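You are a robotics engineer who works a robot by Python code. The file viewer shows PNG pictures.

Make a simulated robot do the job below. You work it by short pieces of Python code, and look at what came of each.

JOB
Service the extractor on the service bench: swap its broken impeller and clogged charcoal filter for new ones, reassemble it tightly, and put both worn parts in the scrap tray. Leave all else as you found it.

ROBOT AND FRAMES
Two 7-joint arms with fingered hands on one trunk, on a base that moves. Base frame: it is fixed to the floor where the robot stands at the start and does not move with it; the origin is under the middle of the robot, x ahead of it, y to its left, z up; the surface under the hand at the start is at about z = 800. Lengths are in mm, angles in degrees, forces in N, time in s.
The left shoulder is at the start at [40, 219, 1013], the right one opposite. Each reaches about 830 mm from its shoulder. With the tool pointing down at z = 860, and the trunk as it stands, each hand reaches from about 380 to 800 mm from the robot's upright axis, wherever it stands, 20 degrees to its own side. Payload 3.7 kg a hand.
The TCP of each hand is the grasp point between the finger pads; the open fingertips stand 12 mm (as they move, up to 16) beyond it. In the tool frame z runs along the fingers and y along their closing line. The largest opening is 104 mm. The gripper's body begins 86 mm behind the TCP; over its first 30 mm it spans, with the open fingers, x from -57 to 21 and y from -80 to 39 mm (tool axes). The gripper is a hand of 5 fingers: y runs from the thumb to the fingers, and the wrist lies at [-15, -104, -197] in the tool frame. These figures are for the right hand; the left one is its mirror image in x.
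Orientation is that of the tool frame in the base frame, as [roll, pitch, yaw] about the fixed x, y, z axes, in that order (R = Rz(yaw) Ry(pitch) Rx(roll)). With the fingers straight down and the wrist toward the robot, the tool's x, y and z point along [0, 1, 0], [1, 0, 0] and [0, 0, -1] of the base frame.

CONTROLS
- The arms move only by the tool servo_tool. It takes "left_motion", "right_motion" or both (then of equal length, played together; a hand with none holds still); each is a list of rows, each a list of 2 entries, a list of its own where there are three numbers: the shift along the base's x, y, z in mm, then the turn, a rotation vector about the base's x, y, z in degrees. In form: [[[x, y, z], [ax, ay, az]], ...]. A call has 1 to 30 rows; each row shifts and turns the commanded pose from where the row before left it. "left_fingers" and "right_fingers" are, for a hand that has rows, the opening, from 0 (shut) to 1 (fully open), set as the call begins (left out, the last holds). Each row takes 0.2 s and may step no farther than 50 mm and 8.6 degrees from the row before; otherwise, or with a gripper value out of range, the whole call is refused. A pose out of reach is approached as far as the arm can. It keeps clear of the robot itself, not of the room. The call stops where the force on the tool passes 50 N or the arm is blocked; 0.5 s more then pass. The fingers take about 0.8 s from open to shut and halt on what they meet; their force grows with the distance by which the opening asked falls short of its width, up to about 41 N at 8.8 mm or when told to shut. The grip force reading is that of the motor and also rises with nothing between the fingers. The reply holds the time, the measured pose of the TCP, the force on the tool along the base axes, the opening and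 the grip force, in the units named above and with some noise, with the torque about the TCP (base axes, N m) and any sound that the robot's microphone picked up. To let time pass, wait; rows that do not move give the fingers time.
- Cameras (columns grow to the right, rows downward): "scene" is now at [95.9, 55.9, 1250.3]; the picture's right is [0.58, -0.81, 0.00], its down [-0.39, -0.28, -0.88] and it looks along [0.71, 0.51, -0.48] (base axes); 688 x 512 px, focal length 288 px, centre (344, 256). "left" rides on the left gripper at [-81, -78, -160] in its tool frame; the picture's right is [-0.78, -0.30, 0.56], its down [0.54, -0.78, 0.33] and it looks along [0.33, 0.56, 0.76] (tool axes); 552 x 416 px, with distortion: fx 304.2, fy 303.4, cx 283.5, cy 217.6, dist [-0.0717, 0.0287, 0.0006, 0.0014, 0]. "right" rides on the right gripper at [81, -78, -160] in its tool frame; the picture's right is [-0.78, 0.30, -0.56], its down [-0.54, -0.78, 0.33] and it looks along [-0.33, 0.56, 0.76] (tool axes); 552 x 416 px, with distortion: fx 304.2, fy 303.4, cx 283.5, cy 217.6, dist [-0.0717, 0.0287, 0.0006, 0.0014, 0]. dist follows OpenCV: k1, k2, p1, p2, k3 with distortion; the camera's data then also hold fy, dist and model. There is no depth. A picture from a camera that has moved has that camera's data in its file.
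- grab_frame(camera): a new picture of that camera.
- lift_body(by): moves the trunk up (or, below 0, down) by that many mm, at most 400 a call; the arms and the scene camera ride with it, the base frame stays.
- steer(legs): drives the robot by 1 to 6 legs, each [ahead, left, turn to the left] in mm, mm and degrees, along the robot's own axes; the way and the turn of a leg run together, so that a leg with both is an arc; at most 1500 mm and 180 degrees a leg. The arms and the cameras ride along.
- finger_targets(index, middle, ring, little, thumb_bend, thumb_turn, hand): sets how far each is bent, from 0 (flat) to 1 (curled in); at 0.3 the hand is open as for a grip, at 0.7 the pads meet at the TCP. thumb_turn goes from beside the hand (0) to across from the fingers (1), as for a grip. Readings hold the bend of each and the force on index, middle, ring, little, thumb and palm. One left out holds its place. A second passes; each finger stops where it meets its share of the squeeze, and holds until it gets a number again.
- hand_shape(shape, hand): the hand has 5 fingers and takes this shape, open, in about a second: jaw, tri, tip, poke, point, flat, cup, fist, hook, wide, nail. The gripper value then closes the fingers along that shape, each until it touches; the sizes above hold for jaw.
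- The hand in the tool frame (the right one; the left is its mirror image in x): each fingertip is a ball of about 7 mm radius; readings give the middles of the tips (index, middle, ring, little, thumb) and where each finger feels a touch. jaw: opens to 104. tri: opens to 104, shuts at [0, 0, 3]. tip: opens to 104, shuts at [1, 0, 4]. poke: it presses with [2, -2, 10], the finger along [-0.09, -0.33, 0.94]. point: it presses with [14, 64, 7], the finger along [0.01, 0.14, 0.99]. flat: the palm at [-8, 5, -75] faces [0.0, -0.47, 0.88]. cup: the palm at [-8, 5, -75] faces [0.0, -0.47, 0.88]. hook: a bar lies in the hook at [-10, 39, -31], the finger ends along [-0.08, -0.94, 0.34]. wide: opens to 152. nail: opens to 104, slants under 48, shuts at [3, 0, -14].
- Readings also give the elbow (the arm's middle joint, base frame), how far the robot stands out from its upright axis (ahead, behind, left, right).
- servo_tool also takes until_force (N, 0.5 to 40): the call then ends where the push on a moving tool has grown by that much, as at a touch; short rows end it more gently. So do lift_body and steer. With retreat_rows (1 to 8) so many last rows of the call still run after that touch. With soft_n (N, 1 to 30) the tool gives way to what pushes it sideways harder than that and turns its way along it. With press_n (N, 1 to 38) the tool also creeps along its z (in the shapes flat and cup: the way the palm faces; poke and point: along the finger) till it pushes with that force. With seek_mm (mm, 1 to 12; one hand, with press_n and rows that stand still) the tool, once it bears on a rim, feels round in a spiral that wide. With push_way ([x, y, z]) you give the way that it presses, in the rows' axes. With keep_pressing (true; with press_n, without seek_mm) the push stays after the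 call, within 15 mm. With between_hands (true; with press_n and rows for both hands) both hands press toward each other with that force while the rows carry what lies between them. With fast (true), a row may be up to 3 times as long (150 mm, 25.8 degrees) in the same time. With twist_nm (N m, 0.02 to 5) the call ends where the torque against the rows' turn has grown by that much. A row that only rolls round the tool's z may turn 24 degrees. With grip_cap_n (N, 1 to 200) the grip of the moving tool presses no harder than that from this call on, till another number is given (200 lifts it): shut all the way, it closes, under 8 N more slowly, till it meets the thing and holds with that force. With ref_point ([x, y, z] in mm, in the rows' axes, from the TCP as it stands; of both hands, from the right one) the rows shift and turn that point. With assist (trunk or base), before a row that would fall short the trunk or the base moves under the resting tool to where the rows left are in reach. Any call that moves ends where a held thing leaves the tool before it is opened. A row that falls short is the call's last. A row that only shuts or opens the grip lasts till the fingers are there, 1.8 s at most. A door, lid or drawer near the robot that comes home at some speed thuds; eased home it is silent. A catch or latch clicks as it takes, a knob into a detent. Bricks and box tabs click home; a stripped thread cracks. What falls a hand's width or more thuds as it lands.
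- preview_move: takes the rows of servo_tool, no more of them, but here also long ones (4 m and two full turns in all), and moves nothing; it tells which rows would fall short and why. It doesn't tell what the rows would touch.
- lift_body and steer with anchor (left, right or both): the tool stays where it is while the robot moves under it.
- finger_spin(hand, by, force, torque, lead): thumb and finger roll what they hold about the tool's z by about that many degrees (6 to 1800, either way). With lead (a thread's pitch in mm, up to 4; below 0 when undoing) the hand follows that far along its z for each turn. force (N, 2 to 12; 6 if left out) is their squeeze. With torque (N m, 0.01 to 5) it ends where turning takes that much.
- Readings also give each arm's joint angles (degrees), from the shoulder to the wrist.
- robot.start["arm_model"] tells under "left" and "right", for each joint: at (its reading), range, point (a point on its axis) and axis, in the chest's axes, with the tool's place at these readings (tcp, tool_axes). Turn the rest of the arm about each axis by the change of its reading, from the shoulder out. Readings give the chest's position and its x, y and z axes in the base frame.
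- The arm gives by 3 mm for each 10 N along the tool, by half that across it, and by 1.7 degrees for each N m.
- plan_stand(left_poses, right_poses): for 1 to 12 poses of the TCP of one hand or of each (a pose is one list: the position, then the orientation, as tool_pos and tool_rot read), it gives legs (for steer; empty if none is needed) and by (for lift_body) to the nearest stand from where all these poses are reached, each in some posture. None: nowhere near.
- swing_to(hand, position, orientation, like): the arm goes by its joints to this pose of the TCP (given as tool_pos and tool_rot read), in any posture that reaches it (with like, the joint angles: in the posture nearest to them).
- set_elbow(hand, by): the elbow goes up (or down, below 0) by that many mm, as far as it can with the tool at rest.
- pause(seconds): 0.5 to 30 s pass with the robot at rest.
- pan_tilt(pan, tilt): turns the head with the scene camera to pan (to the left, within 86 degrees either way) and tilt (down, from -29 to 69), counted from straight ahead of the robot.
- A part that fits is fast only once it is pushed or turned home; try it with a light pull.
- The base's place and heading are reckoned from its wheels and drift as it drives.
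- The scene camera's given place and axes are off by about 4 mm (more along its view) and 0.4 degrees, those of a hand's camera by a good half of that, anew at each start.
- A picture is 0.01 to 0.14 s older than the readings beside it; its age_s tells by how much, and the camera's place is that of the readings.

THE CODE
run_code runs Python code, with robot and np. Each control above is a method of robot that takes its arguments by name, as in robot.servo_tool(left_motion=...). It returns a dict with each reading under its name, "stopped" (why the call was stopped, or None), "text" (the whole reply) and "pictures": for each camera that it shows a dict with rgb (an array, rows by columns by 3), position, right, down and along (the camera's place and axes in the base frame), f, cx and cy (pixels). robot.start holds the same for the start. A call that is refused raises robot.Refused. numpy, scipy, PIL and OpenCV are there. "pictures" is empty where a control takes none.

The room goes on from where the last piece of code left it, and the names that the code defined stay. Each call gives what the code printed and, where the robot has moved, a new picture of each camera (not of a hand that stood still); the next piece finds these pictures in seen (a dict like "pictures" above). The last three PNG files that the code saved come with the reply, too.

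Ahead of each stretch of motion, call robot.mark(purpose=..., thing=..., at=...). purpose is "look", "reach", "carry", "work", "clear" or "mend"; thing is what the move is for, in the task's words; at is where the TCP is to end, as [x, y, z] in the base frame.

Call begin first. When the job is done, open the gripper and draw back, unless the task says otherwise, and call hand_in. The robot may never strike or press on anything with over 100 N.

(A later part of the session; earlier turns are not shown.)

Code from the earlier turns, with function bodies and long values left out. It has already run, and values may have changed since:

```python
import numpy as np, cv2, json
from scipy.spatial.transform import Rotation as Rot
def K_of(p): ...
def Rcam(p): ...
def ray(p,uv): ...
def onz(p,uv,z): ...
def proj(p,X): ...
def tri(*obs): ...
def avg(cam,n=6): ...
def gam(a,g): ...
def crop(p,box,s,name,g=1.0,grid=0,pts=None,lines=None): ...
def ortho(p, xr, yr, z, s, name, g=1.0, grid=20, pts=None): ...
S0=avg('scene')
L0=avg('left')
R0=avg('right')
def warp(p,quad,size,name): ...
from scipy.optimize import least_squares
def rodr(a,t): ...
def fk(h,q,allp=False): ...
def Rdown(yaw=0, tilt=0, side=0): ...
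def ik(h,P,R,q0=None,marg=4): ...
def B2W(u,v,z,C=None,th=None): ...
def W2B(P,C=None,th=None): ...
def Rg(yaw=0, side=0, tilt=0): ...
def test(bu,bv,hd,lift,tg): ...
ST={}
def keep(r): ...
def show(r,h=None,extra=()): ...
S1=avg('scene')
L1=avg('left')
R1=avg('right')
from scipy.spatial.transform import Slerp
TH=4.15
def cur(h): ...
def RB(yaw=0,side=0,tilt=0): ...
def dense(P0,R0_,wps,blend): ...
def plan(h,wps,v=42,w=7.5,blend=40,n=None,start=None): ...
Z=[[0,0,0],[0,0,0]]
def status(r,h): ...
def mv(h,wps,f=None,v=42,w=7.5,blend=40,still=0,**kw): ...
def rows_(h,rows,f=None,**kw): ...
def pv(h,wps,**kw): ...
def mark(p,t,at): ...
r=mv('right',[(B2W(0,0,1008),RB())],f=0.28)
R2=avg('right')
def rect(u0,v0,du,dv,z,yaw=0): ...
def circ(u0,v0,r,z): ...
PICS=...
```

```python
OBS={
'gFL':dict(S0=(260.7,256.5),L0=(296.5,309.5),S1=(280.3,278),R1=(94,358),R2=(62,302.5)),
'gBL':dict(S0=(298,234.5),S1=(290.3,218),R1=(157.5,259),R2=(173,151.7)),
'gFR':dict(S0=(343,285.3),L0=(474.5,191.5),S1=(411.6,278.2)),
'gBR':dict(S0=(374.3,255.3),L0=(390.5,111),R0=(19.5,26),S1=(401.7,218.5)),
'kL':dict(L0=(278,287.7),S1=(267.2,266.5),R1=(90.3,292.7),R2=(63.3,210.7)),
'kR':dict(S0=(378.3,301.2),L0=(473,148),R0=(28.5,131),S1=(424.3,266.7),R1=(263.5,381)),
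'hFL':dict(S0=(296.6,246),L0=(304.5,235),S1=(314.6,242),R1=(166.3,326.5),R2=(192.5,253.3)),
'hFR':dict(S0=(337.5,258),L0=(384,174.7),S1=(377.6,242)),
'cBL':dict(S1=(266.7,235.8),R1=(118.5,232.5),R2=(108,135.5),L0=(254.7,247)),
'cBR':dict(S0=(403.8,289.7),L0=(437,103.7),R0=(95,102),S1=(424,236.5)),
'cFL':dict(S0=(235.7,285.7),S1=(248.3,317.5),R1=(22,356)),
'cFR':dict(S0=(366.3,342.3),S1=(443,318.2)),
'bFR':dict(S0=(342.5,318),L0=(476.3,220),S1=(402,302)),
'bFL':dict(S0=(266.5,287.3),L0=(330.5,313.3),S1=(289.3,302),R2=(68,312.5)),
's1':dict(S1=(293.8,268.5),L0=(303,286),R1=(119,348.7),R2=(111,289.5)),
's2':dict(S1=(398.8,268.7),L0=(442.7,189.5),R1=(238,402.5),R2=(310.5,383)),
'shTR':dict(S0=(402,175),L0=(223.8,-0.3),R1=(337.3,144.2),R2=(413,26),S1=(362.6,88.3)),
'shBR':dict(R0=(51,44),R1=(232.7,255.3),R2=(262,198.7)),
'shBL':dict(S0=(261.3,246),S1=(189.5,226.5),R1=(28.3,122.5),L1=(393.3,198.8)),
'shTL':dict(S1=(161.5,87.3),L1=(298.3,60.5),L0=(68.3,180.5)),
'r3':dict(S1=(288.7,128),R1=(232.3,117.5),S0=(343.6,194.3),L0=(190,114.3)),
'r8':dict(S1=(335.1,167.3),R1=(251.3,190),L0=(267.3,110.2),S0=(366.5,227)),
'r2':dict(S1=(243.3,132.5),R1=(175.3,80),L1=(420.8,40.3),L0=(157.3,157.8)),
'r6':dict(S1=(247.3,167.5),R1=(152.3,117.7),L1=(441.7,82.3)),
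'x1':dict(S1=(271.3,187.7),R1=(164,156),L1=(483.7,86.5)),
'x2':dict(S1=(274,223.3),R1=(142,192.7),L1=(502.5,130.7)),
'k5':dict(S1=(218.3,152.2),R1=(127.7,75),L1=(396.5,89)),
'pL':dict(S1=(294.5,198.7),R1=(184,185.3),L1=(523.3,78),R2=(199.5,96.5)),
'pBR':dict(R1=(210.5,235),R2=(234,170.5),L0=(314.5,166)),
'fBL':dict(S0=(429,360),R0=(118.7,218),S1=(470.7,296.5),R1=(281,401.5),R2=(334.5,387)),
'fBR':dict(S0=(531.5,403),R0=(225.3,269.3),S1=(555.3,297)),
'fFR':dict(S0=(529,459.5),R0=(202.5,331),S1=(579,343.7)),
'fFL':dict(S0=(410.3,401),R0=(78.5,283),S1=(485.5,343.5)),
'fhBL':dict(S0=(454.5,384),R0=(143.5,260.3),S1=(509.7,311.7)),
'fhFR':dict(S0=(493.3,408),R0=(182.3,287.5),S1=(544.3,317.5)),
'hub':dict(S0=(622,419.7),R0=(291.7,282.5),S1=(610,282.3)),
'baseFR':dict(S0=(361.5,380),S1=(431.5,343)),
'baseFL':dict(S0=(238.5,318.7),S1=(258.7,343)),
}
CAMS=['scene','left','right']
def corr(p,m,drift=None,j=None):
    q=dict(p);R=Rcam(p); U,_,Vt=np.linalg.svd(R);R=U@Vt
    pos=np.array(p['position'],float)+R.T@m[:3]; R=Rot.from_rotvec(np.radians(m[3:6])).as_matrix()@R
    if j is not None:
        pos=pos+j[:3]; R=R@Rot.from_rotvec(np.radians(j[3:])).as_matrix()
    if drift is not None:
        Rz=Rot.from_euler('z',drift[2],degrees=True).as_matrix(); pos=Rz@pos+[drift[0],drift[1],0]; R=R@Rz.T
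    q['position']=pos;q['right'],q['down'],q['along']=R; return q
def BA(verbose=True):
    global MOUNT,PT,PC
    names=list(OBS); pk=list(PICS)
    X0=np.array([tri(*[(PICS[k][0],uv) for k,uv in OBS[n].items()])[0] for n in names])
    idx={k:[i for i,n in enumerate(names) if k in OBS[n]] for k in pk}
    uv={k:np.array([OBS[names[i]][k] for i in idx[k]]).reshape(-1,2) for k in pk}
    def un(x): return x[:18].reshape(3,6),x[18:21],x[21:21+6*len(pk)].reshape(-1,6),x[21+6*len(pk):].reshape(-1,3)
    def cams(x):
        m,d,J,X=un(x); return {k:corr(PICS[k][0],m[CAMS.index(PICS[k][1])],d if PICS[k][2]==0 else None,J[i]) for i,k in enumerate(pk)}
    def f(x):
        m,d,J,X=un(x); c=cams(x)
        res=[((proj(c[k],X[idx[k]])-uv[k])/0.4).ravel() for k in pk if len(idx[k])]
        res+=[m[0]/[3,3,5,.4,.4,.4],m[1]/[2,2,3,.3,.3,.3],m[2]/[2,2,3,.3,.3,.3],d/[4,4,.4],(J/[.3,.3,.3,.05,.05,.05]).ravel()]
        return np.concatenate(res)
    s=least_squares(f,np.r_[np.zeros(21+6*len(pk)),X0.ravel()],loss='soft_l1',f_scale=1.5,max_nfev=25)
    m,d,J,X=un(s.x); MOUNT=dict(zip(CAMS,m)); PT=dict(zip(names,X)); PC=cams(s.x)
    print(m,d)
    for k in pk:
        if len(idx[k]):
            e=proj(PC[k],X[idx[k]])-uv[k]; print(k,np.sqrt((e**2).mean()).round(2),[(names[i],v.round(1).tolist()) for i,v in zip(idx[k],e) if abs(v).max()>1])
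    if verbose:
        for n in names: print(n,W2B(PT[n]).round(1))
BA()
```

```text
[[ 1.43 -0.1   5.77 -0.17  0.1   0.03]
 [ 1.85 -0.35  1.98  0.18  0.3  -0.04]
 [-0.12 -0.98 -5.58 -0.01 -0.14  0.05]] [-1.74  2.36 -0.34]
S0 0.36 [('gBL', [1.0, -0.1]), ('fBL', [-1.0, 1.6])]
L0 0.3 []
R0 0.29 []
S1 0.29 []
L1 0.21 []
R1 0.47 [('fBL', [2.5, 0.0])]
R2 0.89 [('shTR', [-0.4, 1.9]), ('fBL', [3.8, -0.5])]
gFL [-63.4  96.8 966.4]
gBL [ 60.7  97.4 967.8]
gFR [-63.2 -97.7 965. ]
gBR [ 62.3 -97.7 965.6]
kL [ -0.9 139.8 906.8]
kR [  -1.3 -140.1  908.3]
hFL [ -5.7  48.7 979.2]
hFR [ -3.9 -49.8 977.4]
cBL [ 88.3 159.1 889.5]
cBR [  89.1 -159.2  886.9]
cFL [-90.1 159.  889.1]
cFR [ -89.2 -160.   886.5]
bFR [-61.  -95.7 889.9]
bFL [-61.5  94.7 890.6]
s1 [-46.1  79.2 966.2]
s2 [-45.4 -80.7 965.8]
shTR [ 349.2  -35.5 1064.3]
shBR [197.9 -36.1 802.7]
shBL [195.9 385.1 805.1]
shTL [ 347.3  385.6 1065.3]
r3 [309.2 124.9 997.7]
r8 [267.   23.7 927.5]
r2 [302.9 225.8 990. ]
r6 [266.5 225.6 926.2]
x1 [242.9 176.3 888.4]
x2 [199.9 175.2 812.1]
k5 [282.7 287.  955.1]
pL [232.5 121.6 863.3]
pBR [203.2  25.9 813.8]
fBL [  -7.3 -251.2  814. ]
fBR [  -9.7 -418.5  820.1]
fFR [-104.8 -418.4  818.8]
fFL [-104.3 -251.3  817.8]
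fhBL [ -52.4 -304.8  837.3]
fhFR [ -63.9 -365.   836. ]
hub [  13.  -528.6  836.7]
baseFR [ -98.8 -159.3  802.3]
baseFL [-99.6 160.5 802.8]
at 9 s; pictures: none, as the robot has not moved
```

```python
def cp(p,cam): return corr(p,MOUNT[cam])
def look(cam,n=5): return cp(avg(cam,n),cam)
C0=B2W(-0.6,-0.2,0)[:2]
mark('reach','grille',B2W(0,0,978))
r=mv('right',[(B2W(0.3,1,978),RB())],v=12,until_force=4)
r=rows_('right',[Z],f=0,grip_cap_n=18)
print(r['right_fingertips'])
GP={'grille':cur('right')}
```

```text
t 10.4 right uvz [0.9, 1.3, 979.3] rot [0.2, 0.0, -0.2] F [0.7, -0.7, -0.9] M [0.0, 0.0, 0.0] open 29.0 grip 0.1 ff [0.0, 0.0, 0.0, 0.1, 0.1, 0.1] STOP: None
      right joints allow a turn about the tool's z of : [120.0, -250.0]
t 11.9 right uvz [1.2, 1.0, 978.8] rot [0.2, 0.0, -0.1] F [-1.0, 0.2, 0.4] M [0.0, 0.0, 0.08] open 6.2 grip 18.1 ff [8.9, 3.7, 3.3, 0.0, 16.2, 0.0] STOP: None
      left_mean force : [0.03, -0.03, 0.1]
      right_mean force : [-0.01, 0.03, -0.08]
      right_touch : [[5.6, 3.4, 3.3], [-10.9, 4.4, 3.3], [-27.6, 3.8, 1.1], None, [0.1, -7.7, 3.2]]
      right joints allow a turn about the tool's z of : [120.0, -250.0]
[[5.8, 7.6, 3.4], [-11.1, 8.9, 3.3], [-27.3, 7.7, 0.8], [-41.6, 6.4, -11.3], [-0.3, -12.4, 2.5]]
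at 12 s; pictures: scene, right
```

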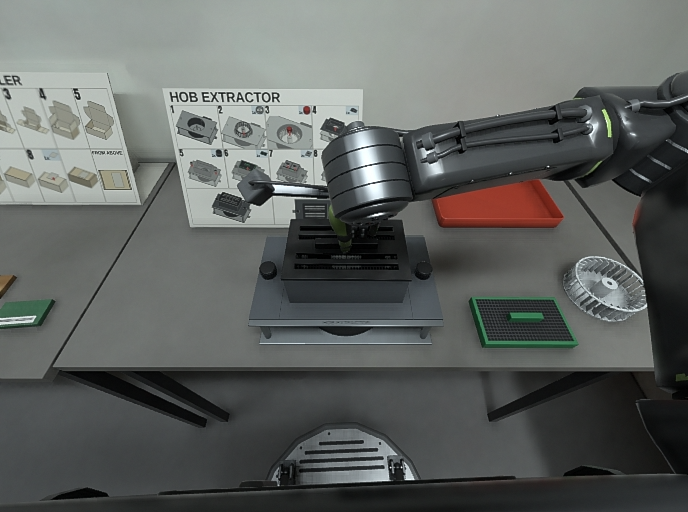

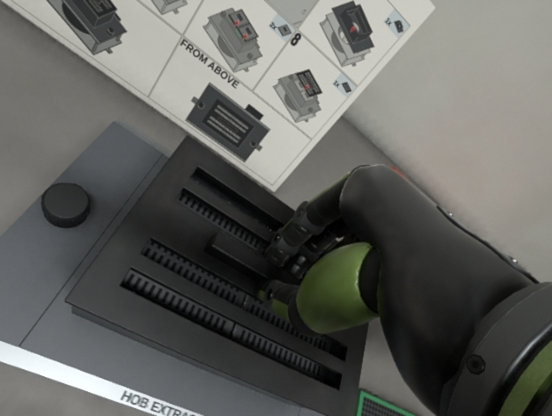

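```python
S1c=PC['S1']
print('tray floor front',[W2B(onz(S1c,u,800)).round() for u in [(440,226.6),(555,227)]])
for z in (830,835): print(z,[W2B(onz(S1c,u,z))[:2].round().tolist() for u in [(427,166.3),(531,167),(564.5,217.7),(441,217.5)]])
G0=look('right')
mark('carry','grille',B2W(120,-335,815))
P,R=cur('right')
r=rows_('right',[[[0,0,3],[0,0,0]],[[0,0,5],[0,0,0]],[[0,0,8],[0,0,0]],[[0,0,10],[0,0,0]],[[0,0,6],[0,0,0]],Z,Z])
```

```text
tray floor front [array([ 203., -237.,  800.]), array([ 202., -525.,  800.])]
830 [[413.0, -235.0], [411.0, -532.0], [205.0, -531.0], [204.0, -232.0]]
835 [[406.0, -232.0], [404.0, -527.0], [200.0, -526.0], [199.0, -229.0]]
t 13.6 right uvz [1.0, 0.3, 1011.5] rot [0.2, 0.0, -0.1] F [-0.1, 0.2, -2.9] M [0.01, 0.0, 0.01] open 5.5 grip 18.1 ff [10.4, 3.5, 2.2, 0.1, 15.9, 0.0] STOP: None
      left_mean force : [-0.04, -0.19, -0.05]
      right_mean force : [-0.05, -0.02, -3.35]
      right_touch : [[6.1, 6.6, 4.0], [-10.2, 3.4, 2.9], [-27.5, 0.9, -0.5], None, [0.7, -7.1, 2.3]]
      right joints allow a turn about the tool's z of : [120.0, -240.0]
at 14 s; pictures: scene, right
```

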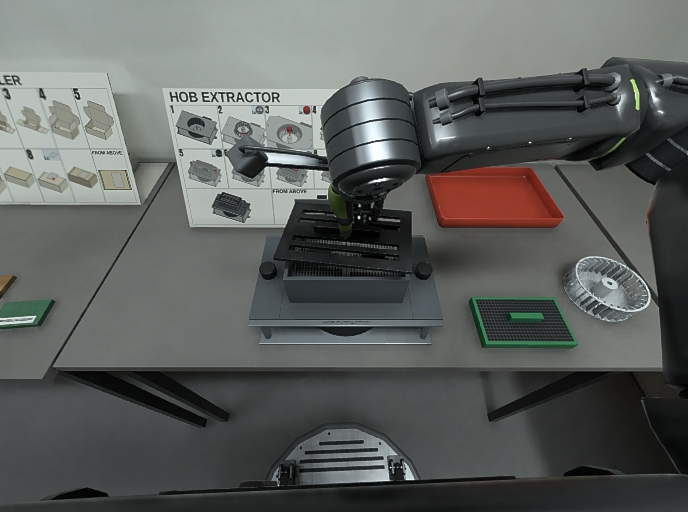

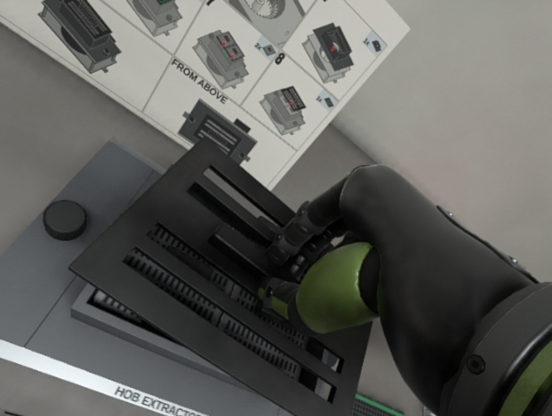

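```python
G1=look('right');SG1=look('scene')
crop(G1,(40,120,400,416),3.8,'a.png',g=0.55,grid=10)
crop(SG1,(255,185,440,320),7,'b.png',g=0.55,grid=10)
crop(G0,(40,120,400,416),3.8,'c.png',g=0.55,grid=10)
```

```text
at 14 s; pictures: a.png, b.png, c.png
```

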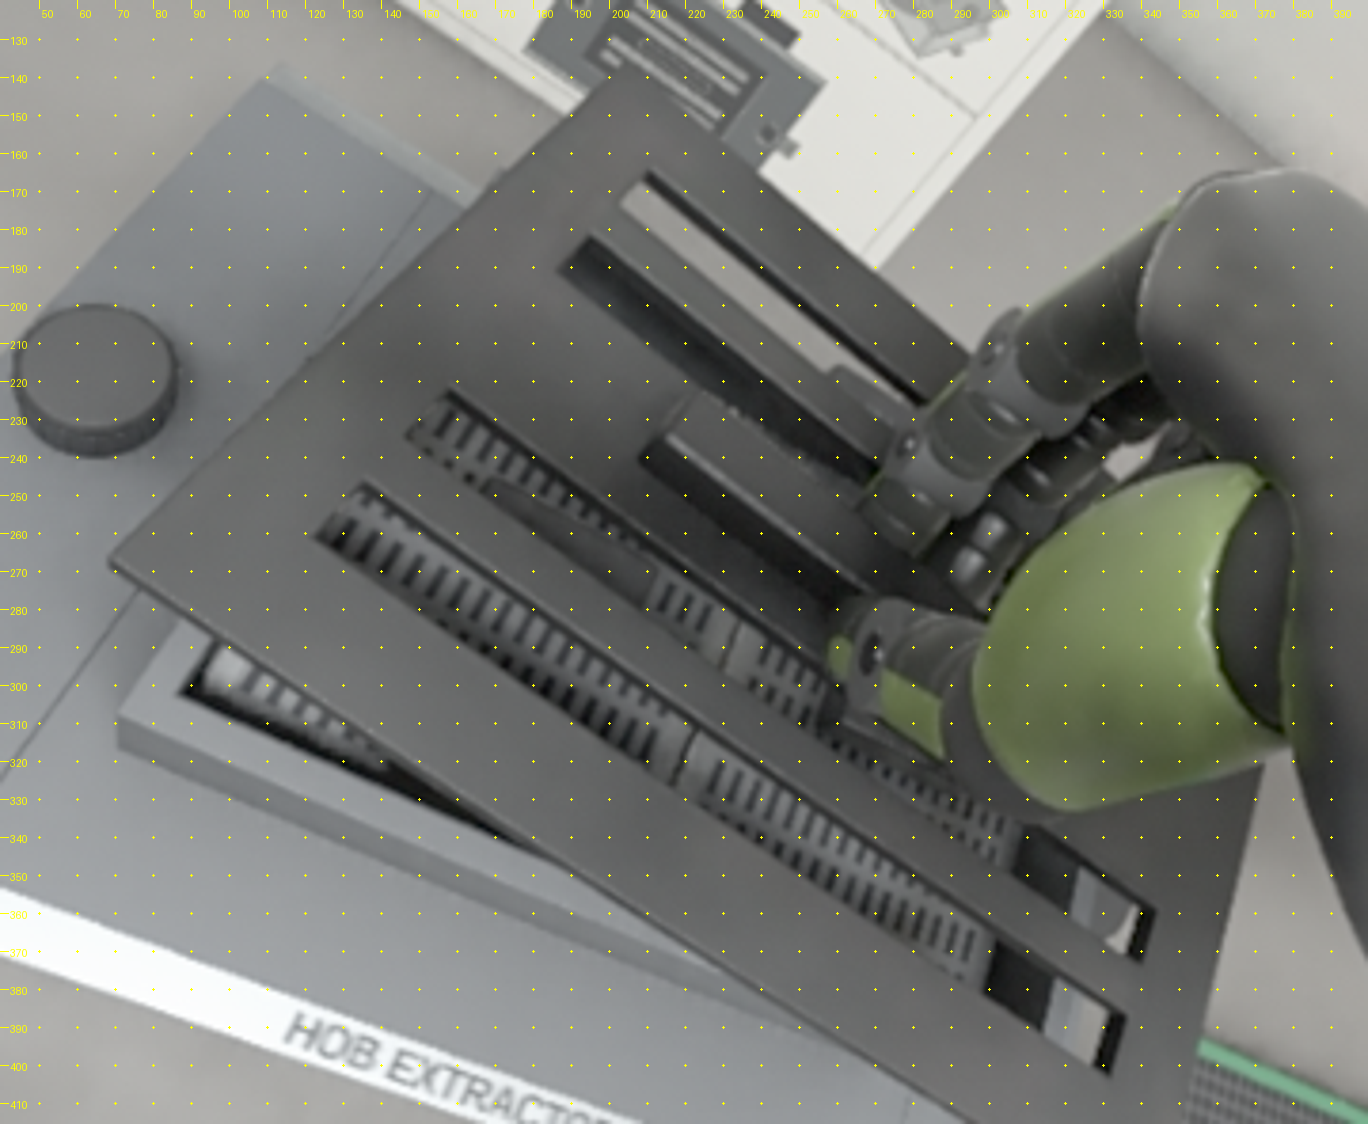

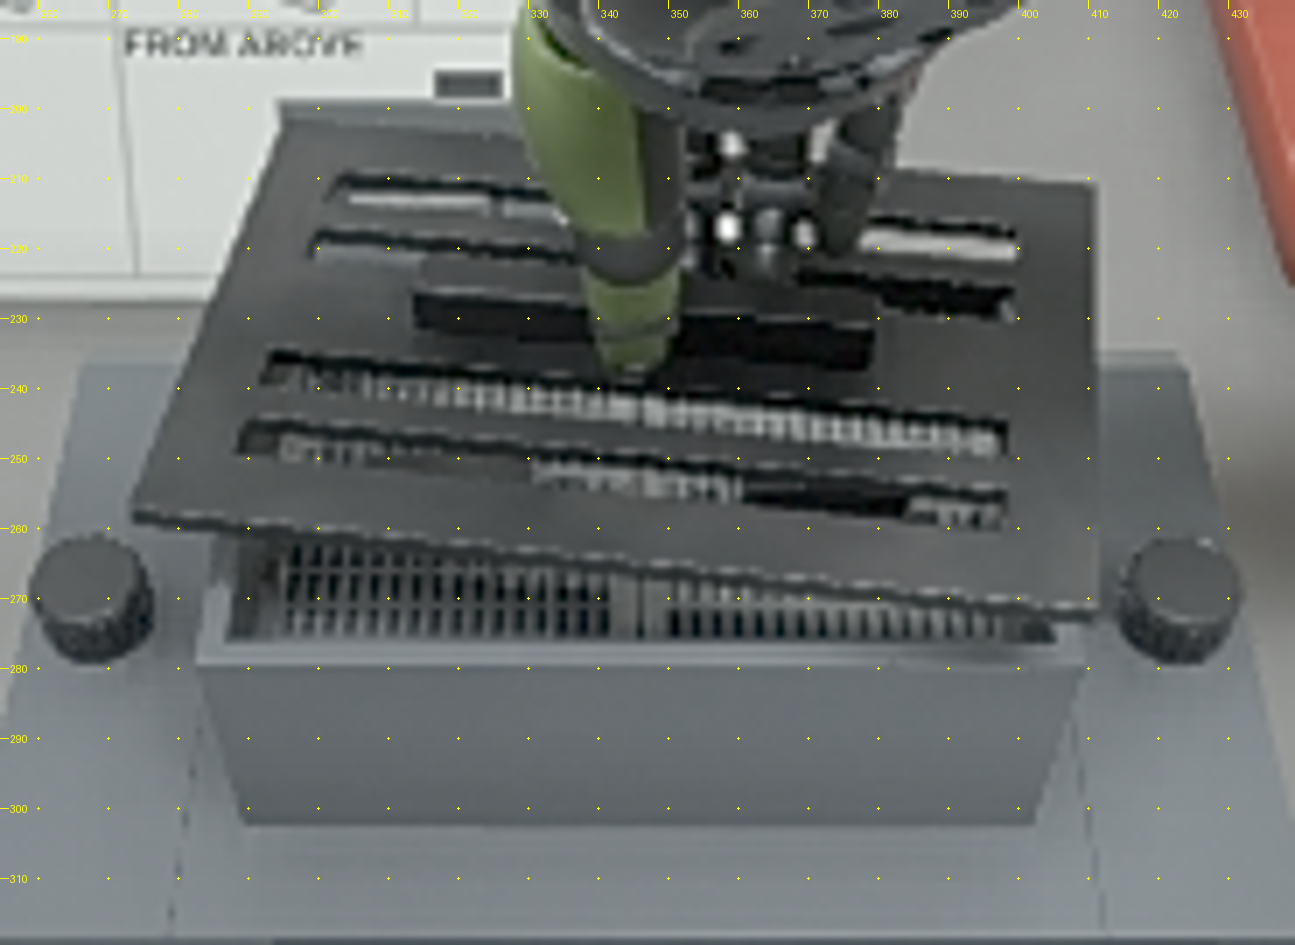

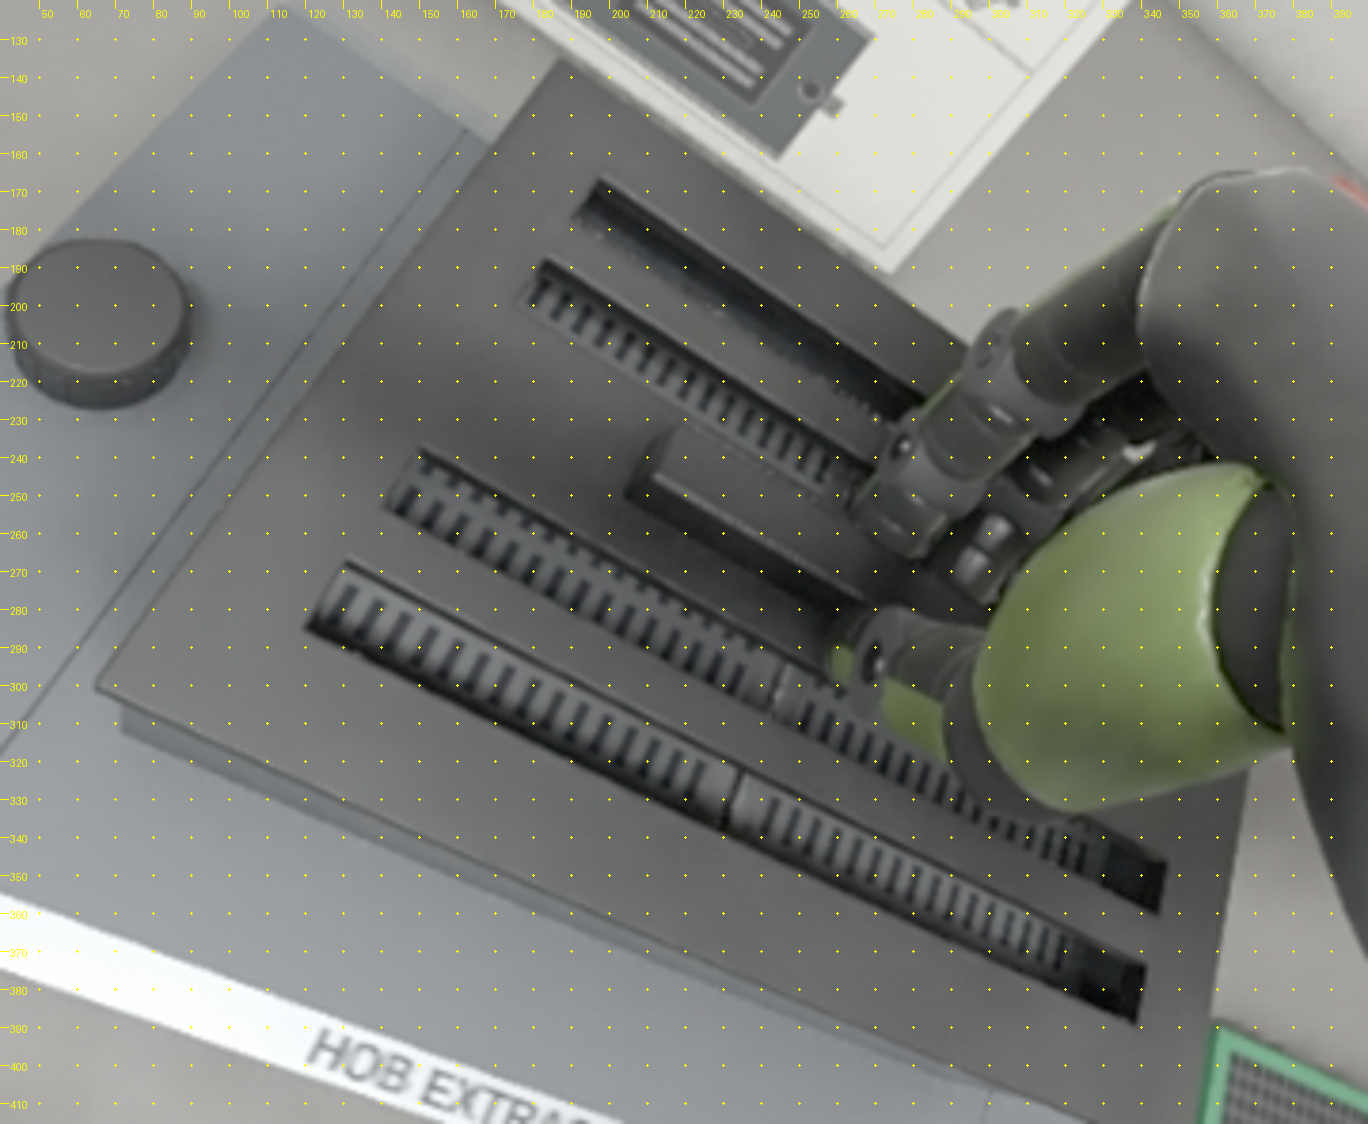

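```python
def fitpose(obs,x0=None):
    # obs: list of (pic, model point (u,v,w), pixel); returns u,v,z, rx,ry,rz in bench frame
    def f(x):
        R=Rot.from_euler('xyz',x[3:],degrees=True).as_matrix()
        return np.concatenate([proj(p,B2W(*(R@np.array(m,float)+x[:3])))-uv for p,m,uv in obs])
    s=least_squares(f,np.array([0,0,950,0,0,0.]) if x0 is None else np.array(x0,float))
    print('pose',s.x.round(1),'rms',np.sqrt((s.fun**2).mean()).round(2)); return s.x
for uv in [(65,299.5),(187.5,135),(119.5,285),(335.5,389),(196.7,165.3),(344.5,360),(150.5,236.5)]: print(W2B(onz(G0,uv,966)).round(1))
GM={'FL':(-63,98,0),'BL':(63,98,0),'FR':(-63,-98,0),'BR':(63,-98,0),'s1':(-45.5,80,0),'s2':(-45.5,-80,0),'s3':(45.5,80,0)}
fitpose([(G0,GM['FL'],(65,299.5)),(G0,GM['BL'],(187.5,135)),(G0,GM['s1'],(119.5,285)),(G0,GM['s2'],(339,389.5)),(G0,GM['s3'],(196.7,165.3))])
x=fitpose([(G1,GM['FL'],(68,266.7)),(G1,GM['s1'],(122,261)),(G1,GM['s2'],(332,403)),(G1,GM['s3'],(210.5,164)),(SG1,GM['FL'],(273.3,257)),(SG1,GM['FR'],(412.3,271.3)),(SG1,GM['BR'],(411,211)),(SG1,GM['BL'],(294.7,201.3))])
```

```text
[-62.8  96.1 966. ]
[ 62.6  95.7 966. ]
[-45.8  78.6 966. ]
[-46.3 -79.1 966. ]
[ 45.5  79.1 966. ]
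[-25.2 -82.4 966. ]
[-14.4  78.7 966. ]
pose [  0.2  -1.5 966.   -2.4  -2.6  -0.2] rms 0.46
pose [  1.   -0.3 997.8  -1.5   2.2  -8.2] rms 0.59
at 14 s; pictures: none, as the robot has not moved
```

```python
wp=[(B2W(40,-150,1015),RB(4)),(B2W(122,-345,960),RB(8)),(B2W(122,-345,842),RB(8))]
pv('right',wp,blend=80)
r=mv('right',wp,blend=80)
r=mv('right',[(B2W(122,-345,810),None)],v=5,until_force=3)
```

```text
every row is in reach
right fingertips at the last pose, as now bent (base frame): [[644.0, 72.0, 838.0], [647.0, 57.0, 839.0], [648.0, 40.0, 842.0], [651.0, 26.0, 854.0], [626.0, 64.0, 840.0]]
t 17.2 right uvz [120.3, -344.8, 843.1] rot [0.3, -0.1, 7.8] F [0.1, 0.1, -2.6] M [0.0, 0.02, 0.03] open 4.8 grip 17.7 ff [10.2, 3.2, 2.8, 0.1, 16.2, 0.0] STOP: None
      right_touch : [[7.6, 5.3, 4.4], [-9.8, 4.5, 3.2], [-27.2, 2.2, 0.6], None, [1.1, -6.8, 2.6]]
      right joints allow a turn about the tool's z of : [160.0, -170.0]
t 18.9 right uvz [122.4, -343.7, 824.3] rot [0.3, -0.1, 7.7] F [0.0, 0.5, -1.4] M [0.02, -0.05, 0.01] open 5.4 grip 18.0 ff [10.7, 4.1, 2.5, 0.1, 17.0, 0.0] STOP: stopped in row 6 (right hand): the force on the tool changed by as much as was asked; the commanded pose now lies on the row's line, as far along as the tool got
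      right_touch : [[3.9, 4.9, 3.6], [-9.6, 3.7, 3.0], [-27.0, 0.6, -0.2], None, [0.0, -7.0, 3.7]]
      right joints allow a turn about the tool's z of : [160.0, -160.0]
      stopped in row 6 (right hand) : the force on the tool changed by as much as was asked; the commanded pose now lies on the row's line, as far along as the tool got
at 19 s; pictures: scene, right
```

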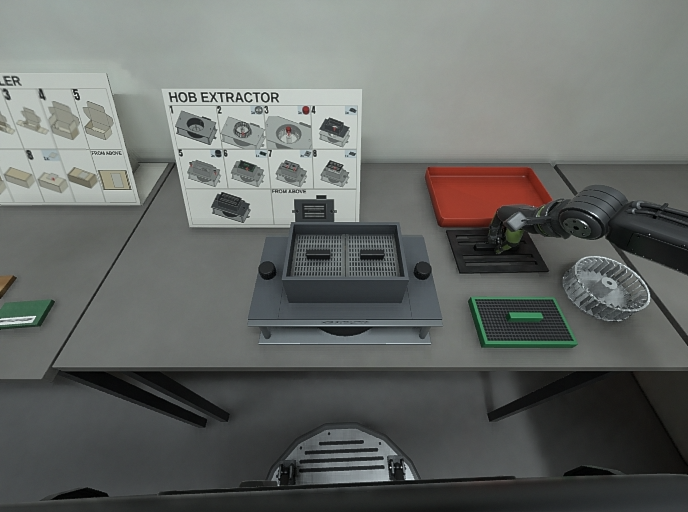

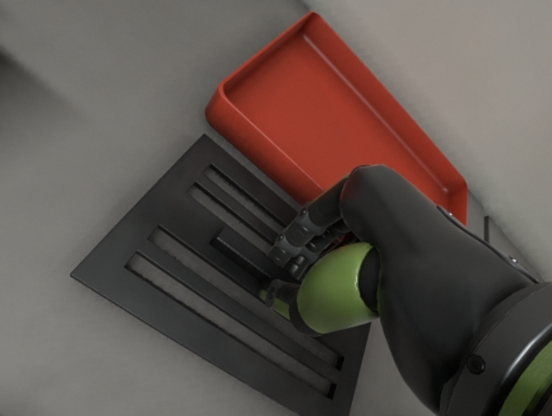

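```python
r=rows_('right',[[[0,0,-1.2],[0,0,0]],Z,Z])
GP['grille_set']=cur('right')
mark('clear','grille',B2W(100,-300,960))
r=rows_('right',[Z],f=0.28)
G2=look('right')
S2=look('scene')
crop(S2,(270,210,420,310),9,'a.png',g=0.7,grid=10)
crop(G2,(40,120,400,416),3.8,'b.png',g=0.55,grid=10)
crop(S2,(430,190,580,290),9,'c.png',g=0.6,grid=10)
```

```text
t 19.7 right uvz [122.4, -343.7, 824.2] rot [0.3, -0.1, 7.7] F [0.5, 0.2, -1.2] M [0.02, -0.04, 0.02] open 5.4 grip 18.1 ff [10.8, 4.3, 2.6, 0.0, 17.2, 0.1] STOP: None
      left_mean force : [0.11, -0.07, 0.26]
      right_mean force : [0.22, -0.13, -1.06]
      right_touch : [[3.7, 5.2, 3.8], [-9.8, 3.7, 3.9], [-26.9, 2.2, 0.5], None, [-0.6, -6.9, 2.6]]
      right joints allow a turn about the tool's z of : [160.0, -160.0]
t 21.9 right uvz [122.9, -345.2, 823.2] rot [0.2, -0.1, 7.7] F [0.5, -1.1, 0.9] M [-0.01, 0.01, -0.02] open 28.6 grip 0.1 ff [0.1, 0.1, 0.0, 0.0, 1.0, 0.0] STOP: None
      left_mean force : [-0.08, 0.06, 0.11]
      right_mean force : [0.49, -0.07, 0.55]
      right_touch : [None, None, None, None, [3.3, -26.7, 10.7]]
      right joints allow a turn about the tool's z of : [160.0, -160.0]
at 22 s; pictures: scene, right, a.png, b.png, c.png
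```

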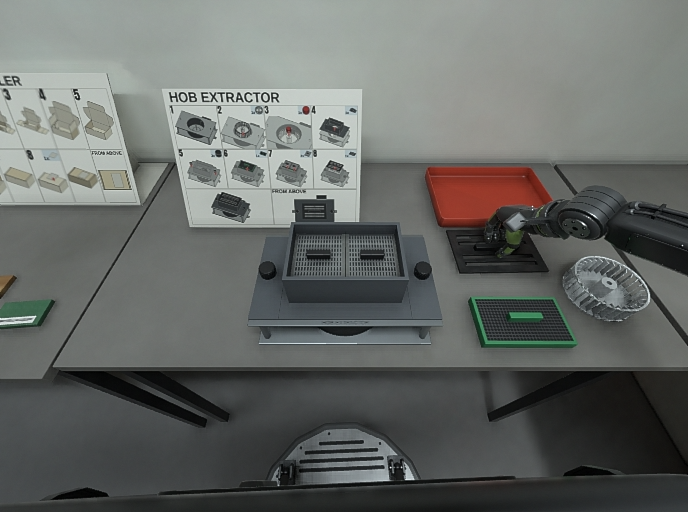

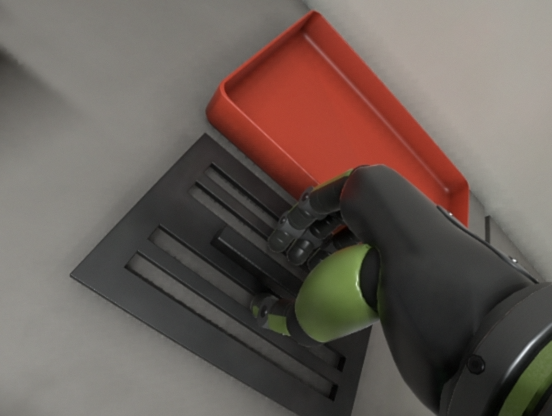

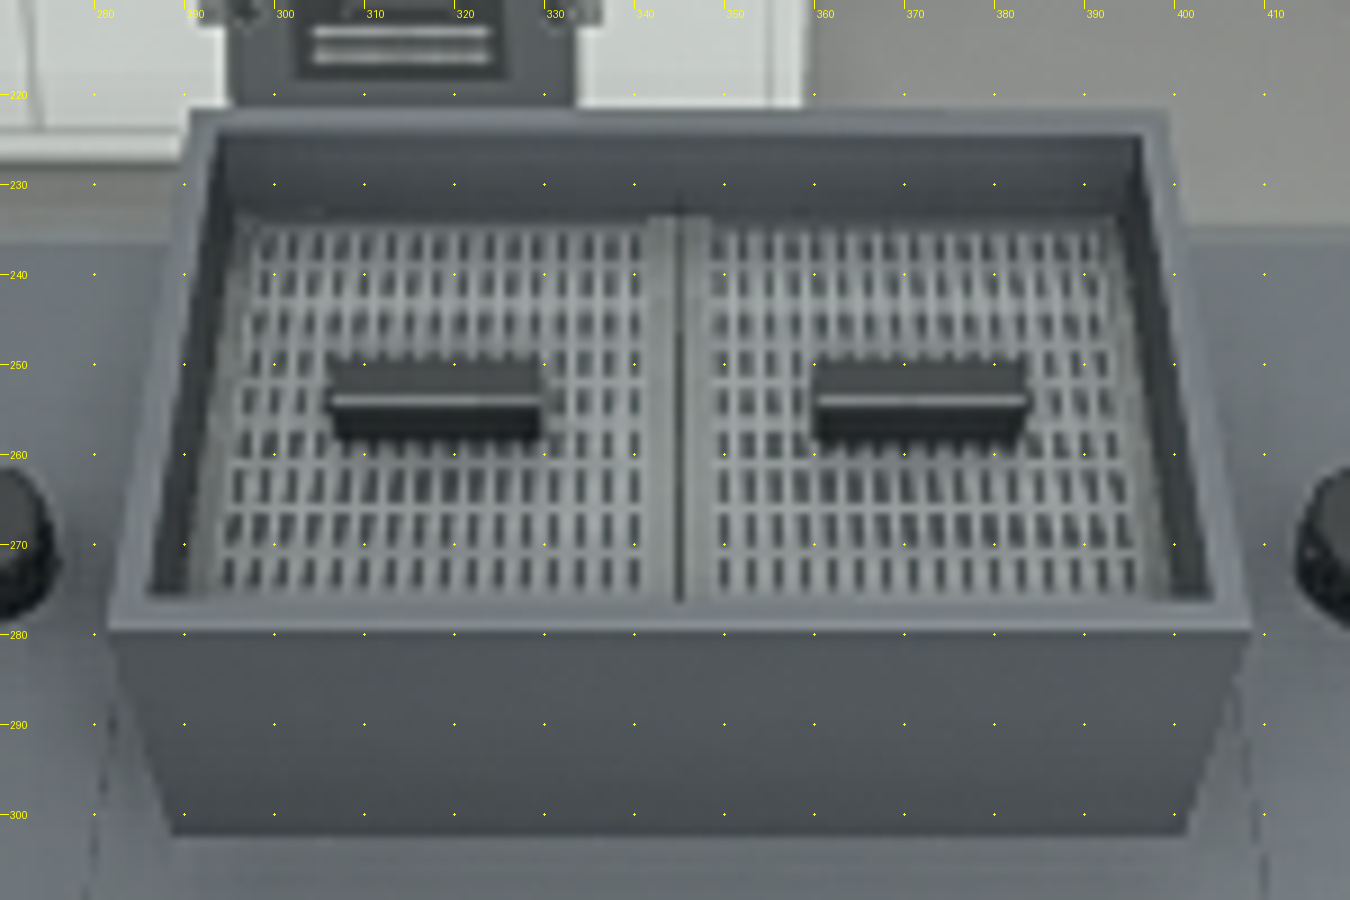

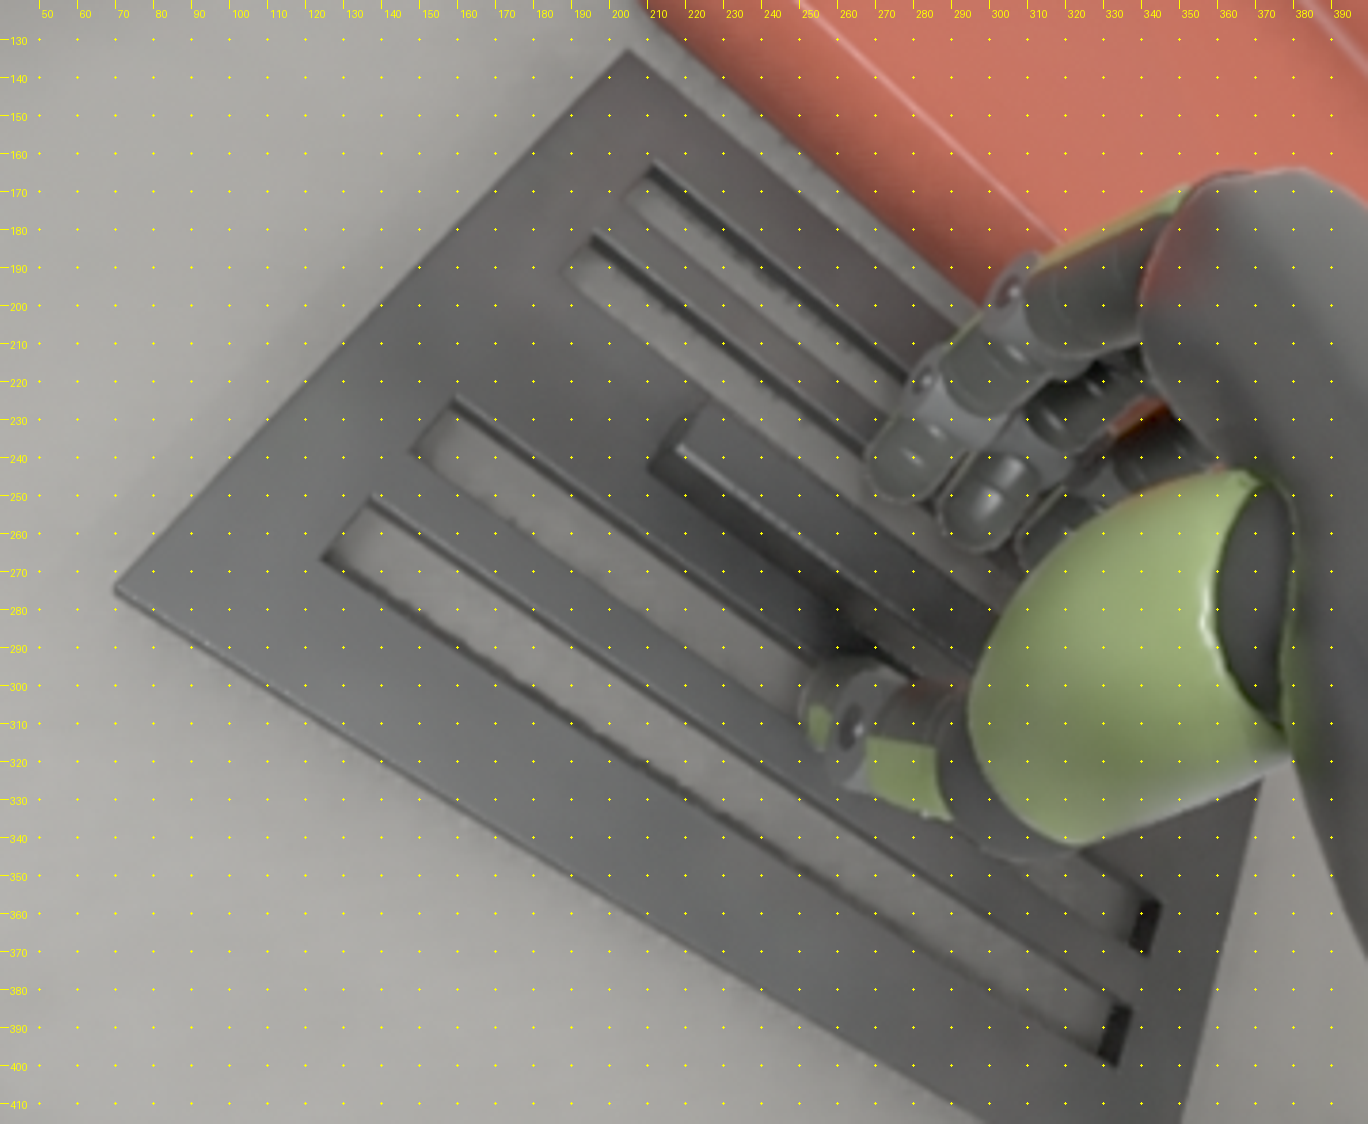

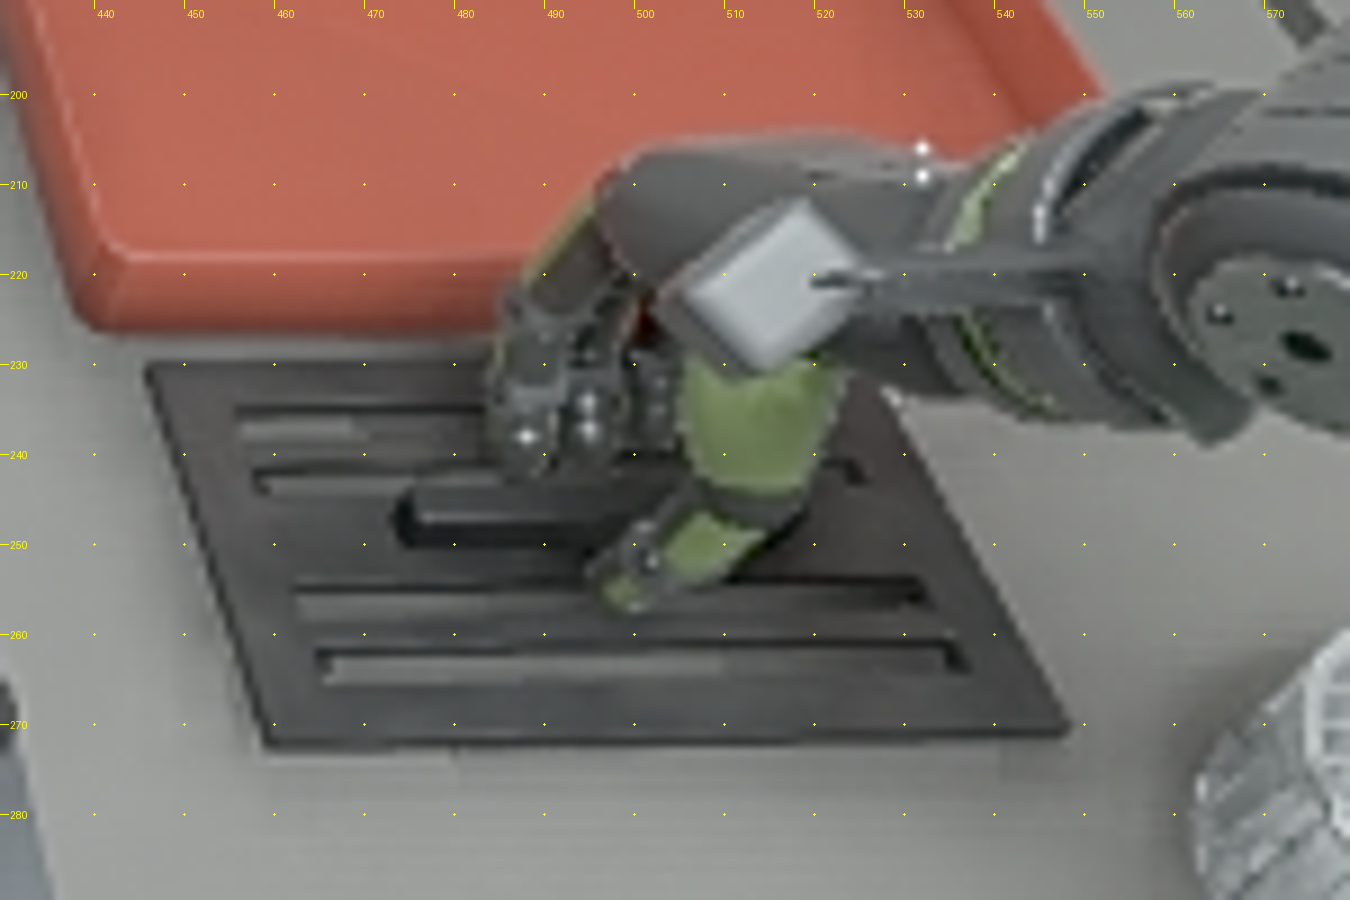

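```python
def onu(p,uv,u):
    r=ray(p,uv);o=p['position'];n=B2W(1,0,0)-B2W(0,0,0)
    return o+r*((B2W(u,0,0)-o)@n)/(r@n)
for uv in [(281.5,279.5),(408.7,279.5),(399.2,222),(290.7,221.7),(285.7,275.7),(404.5,276.3),(396.5,224.6),(293.7,224.2)]: print(W2B(onz(S2,uv,963)).round(1))
print('filter top at back',W2B(onu(S2,(345,233.5),53.5)).round(1))
for uv in [(305.7,254.2),(330,254.2),(360,254.2),(384,254.2),(306.5,258.6),(383.5,258.8)]: print(W2B(onu(S2,uv,-6)).round(1))
print(W2B(onu(S2,(318,249.3),6)).round(1))
fitpose([(G2,GM['FL'],(69.5,274)),(G2,GM['BL'],(205,132)),(G2,GM['s1'],(124,266.5)),(G2,GM['s2'],(333.5,400.5)),(G2,GM['s3'],(211.7,161)),(S2,GM['FL'],(459,271.5)),(S2,GM['FR'],(549,270.3)),(S2,GM['BL'],(445.7,230))],[122,-345,812,0,0,0])
```

```text
[-63.3  94.5 963. ]
[-63.1 -95.3 963. ]
[ 57.2 -95.2 963. ]
[ 57.7  94.8 963. ]
[-56.5  89.1 963. ]
[-57.4 -89.8 963. ]
[ 50.8 -89.7 963. ]
[ 51.6  88.9 963. ]
filter top at back [ 53.5  -0.4 937.3]
[ -6.   64.4 951.7]
[ -6.   24.4 951.7]
[ -6.  -25.  951.8]
[ -6.  -64.5 951.8]
[ -6.   64.3 939.8]
[ -6.  -65.  939.4]
[  6.   44.9 949.8]
pose [ 122.2 -346.3  810.    -0.6   -0.8    1.5] rms 0.61
at 22 s; pictures: none, as the robot has not moved
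```

```python
mark('reach','grease filter',B2W(0,-44.5,950))
r=robot.hand_shape(shape='tri',hand='left'); status(r,'left'); print(r['left_fingertips'],r['left_bend'])
```

```text
t 22.8 left uvz [-14.2, 444.5, 1188.7] rot [-0.1, -0.0, 2.1] F [0.3, 0.2, -0.3] M [0.0, -0.03, -0.02] open 102.1 grip 0.2 ff [0.0, 0.0, 0.1, 0.1, 0.0, 0.0] STOP: None
      right_touch : [None, None, None, None, [4.0, -26.1, 10.8]]
[[-8.2, 58.0, 3.1], [9.0, 58.6, 4.0], [25.4, -7.5, -52.0], [37.6, -8.5, -56.4], [-0.1, -59.1, 2.5]] [0.31, 0.3, 0.93, 0.92, 0.3, 0.97]
at 23 s; pictures: scene, right
```

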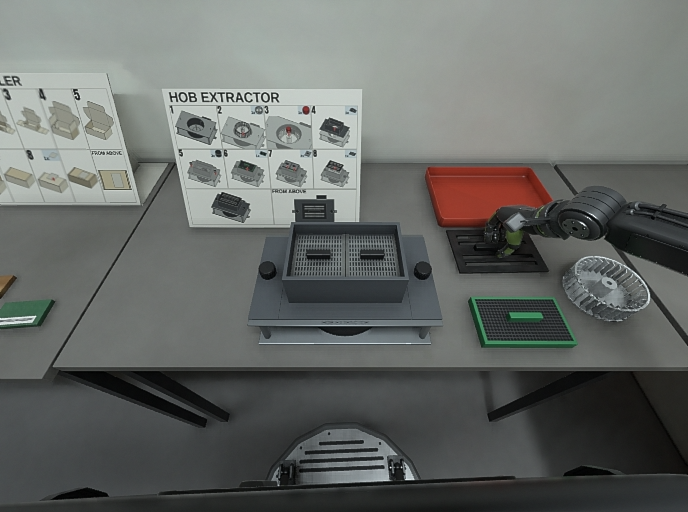

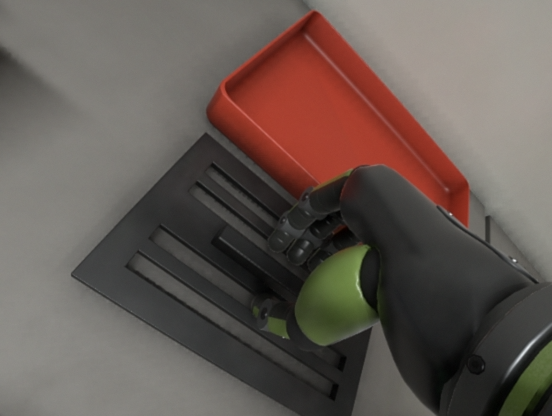

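```python
def mv2(wl,wr,fl=None,fr=None,v=42,w=7.5,blend=40,still=0,**kw):
    n=max(len(plan('left',wl,v,w,blend)),len(plan('right',wr,v,w,blend)))
    a=dict(left_motion=plan('left',wl,v,w,blend,n=n)+[Z]*still,right_motion=plan('right',wr,v,w,blend,n=n)+[Z]*still)
    if fl is not None:a['left_fingers']=fl
    if fr is not None:a['right_fingers']=fr
    r=robot.servo_tool(**a,**kw); status(r,'left'); status(r,'right'); return r
wl=[(B2W(0,120,1050),RB()),(B2W(0,44.5,1015),RB()),(B2W(0,44.5,985),RB())]
wr=[(B2W(123,-345,880),RB(8)),(B2W(60,-260,1010),RB())]
pv('left',wl)
r=mv2(wl,wr,fl=0.27)
print(r['left_fingertips'])
r=robot.hand_shape(shape='tri',hand='right'); keep(r)
L2=look('left')
crop(L2,(200,120,552,416),3.8,'a.png',g=0.7,grid=10,lines=[rect(0,0,120,190,962),rect(0,44.5,12,40,950),circ(0,-140,15,907.5)])
```

```text
left hand would fall short: row 11, 12 (row 11: joint 1, 2 at its end (1 is at the shoulder); short by 12.0 mm and 0.0 degrees; another posture of the arm reaches the last pose; with assist the robot looks for a place from which the rows are in reach)
left fingertips at the last pose, as now bent (base frame): [[545.0, 440.0, 982.0], [545.0, 457.0, 981.0], [478.0, 469.0, 1037.0], [475.0, 480.0, 1041.0], [428.0, 440.0, 983.0]]
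t 26.4 left uvz [0.5, 79.7, 1032.1] rot [0.2, 0.3, -0.1] F [0.1, 0.0, 0.7] M [-0.01, -0.01, -0.01] open 28.8 grip 0.1 ff [0.1, 0.1, 0.0, 0.1, 0.0, 0.1] STOP: None
      left hand out of reach, approached as far as the arm can : row 11 (row 11: joint 1, 2 at its end (1 is at the shoulder); short by 14.0 mm and 0.0 degrees)
      left joints allow a turn about the tool's z of : [120.0, 0.0]
      right joints allow a turn about the tool's z of : [140.0, -200.0]
t 26.4 right uvz [71.5, -271.2, 990.4] rot [-0.0, 0.4, 1.5] F [0.9, -1.0, -1.3] M [-0.02, 0.0, 0.02] open 29.6 grip 0.1 ff [0.0, 0.0, 0.1, 0.1, 0.0, 0.0] STOP: None
      left hand out of reach, approached as far as the arm can : row 11 (row 11: joint 1, 2 at its end (1 is at the shoulder); short by 14.0 mm and 0.0 degrees)
      left joints allow a turn about the tool's z of : [120.0, 0.0]
      right joints allow a turn about the tool's z of : [140.0, -200.0]
[[-9.1, 20.7, 3.9], [8.3, 21.2, 4.5], [25.0, -7.8, -54.6], [35.6, -7.7, -61.3], [0.1, -21.9, 3.2]]
at 28 s; pictures: scene, right, left, a.png
```

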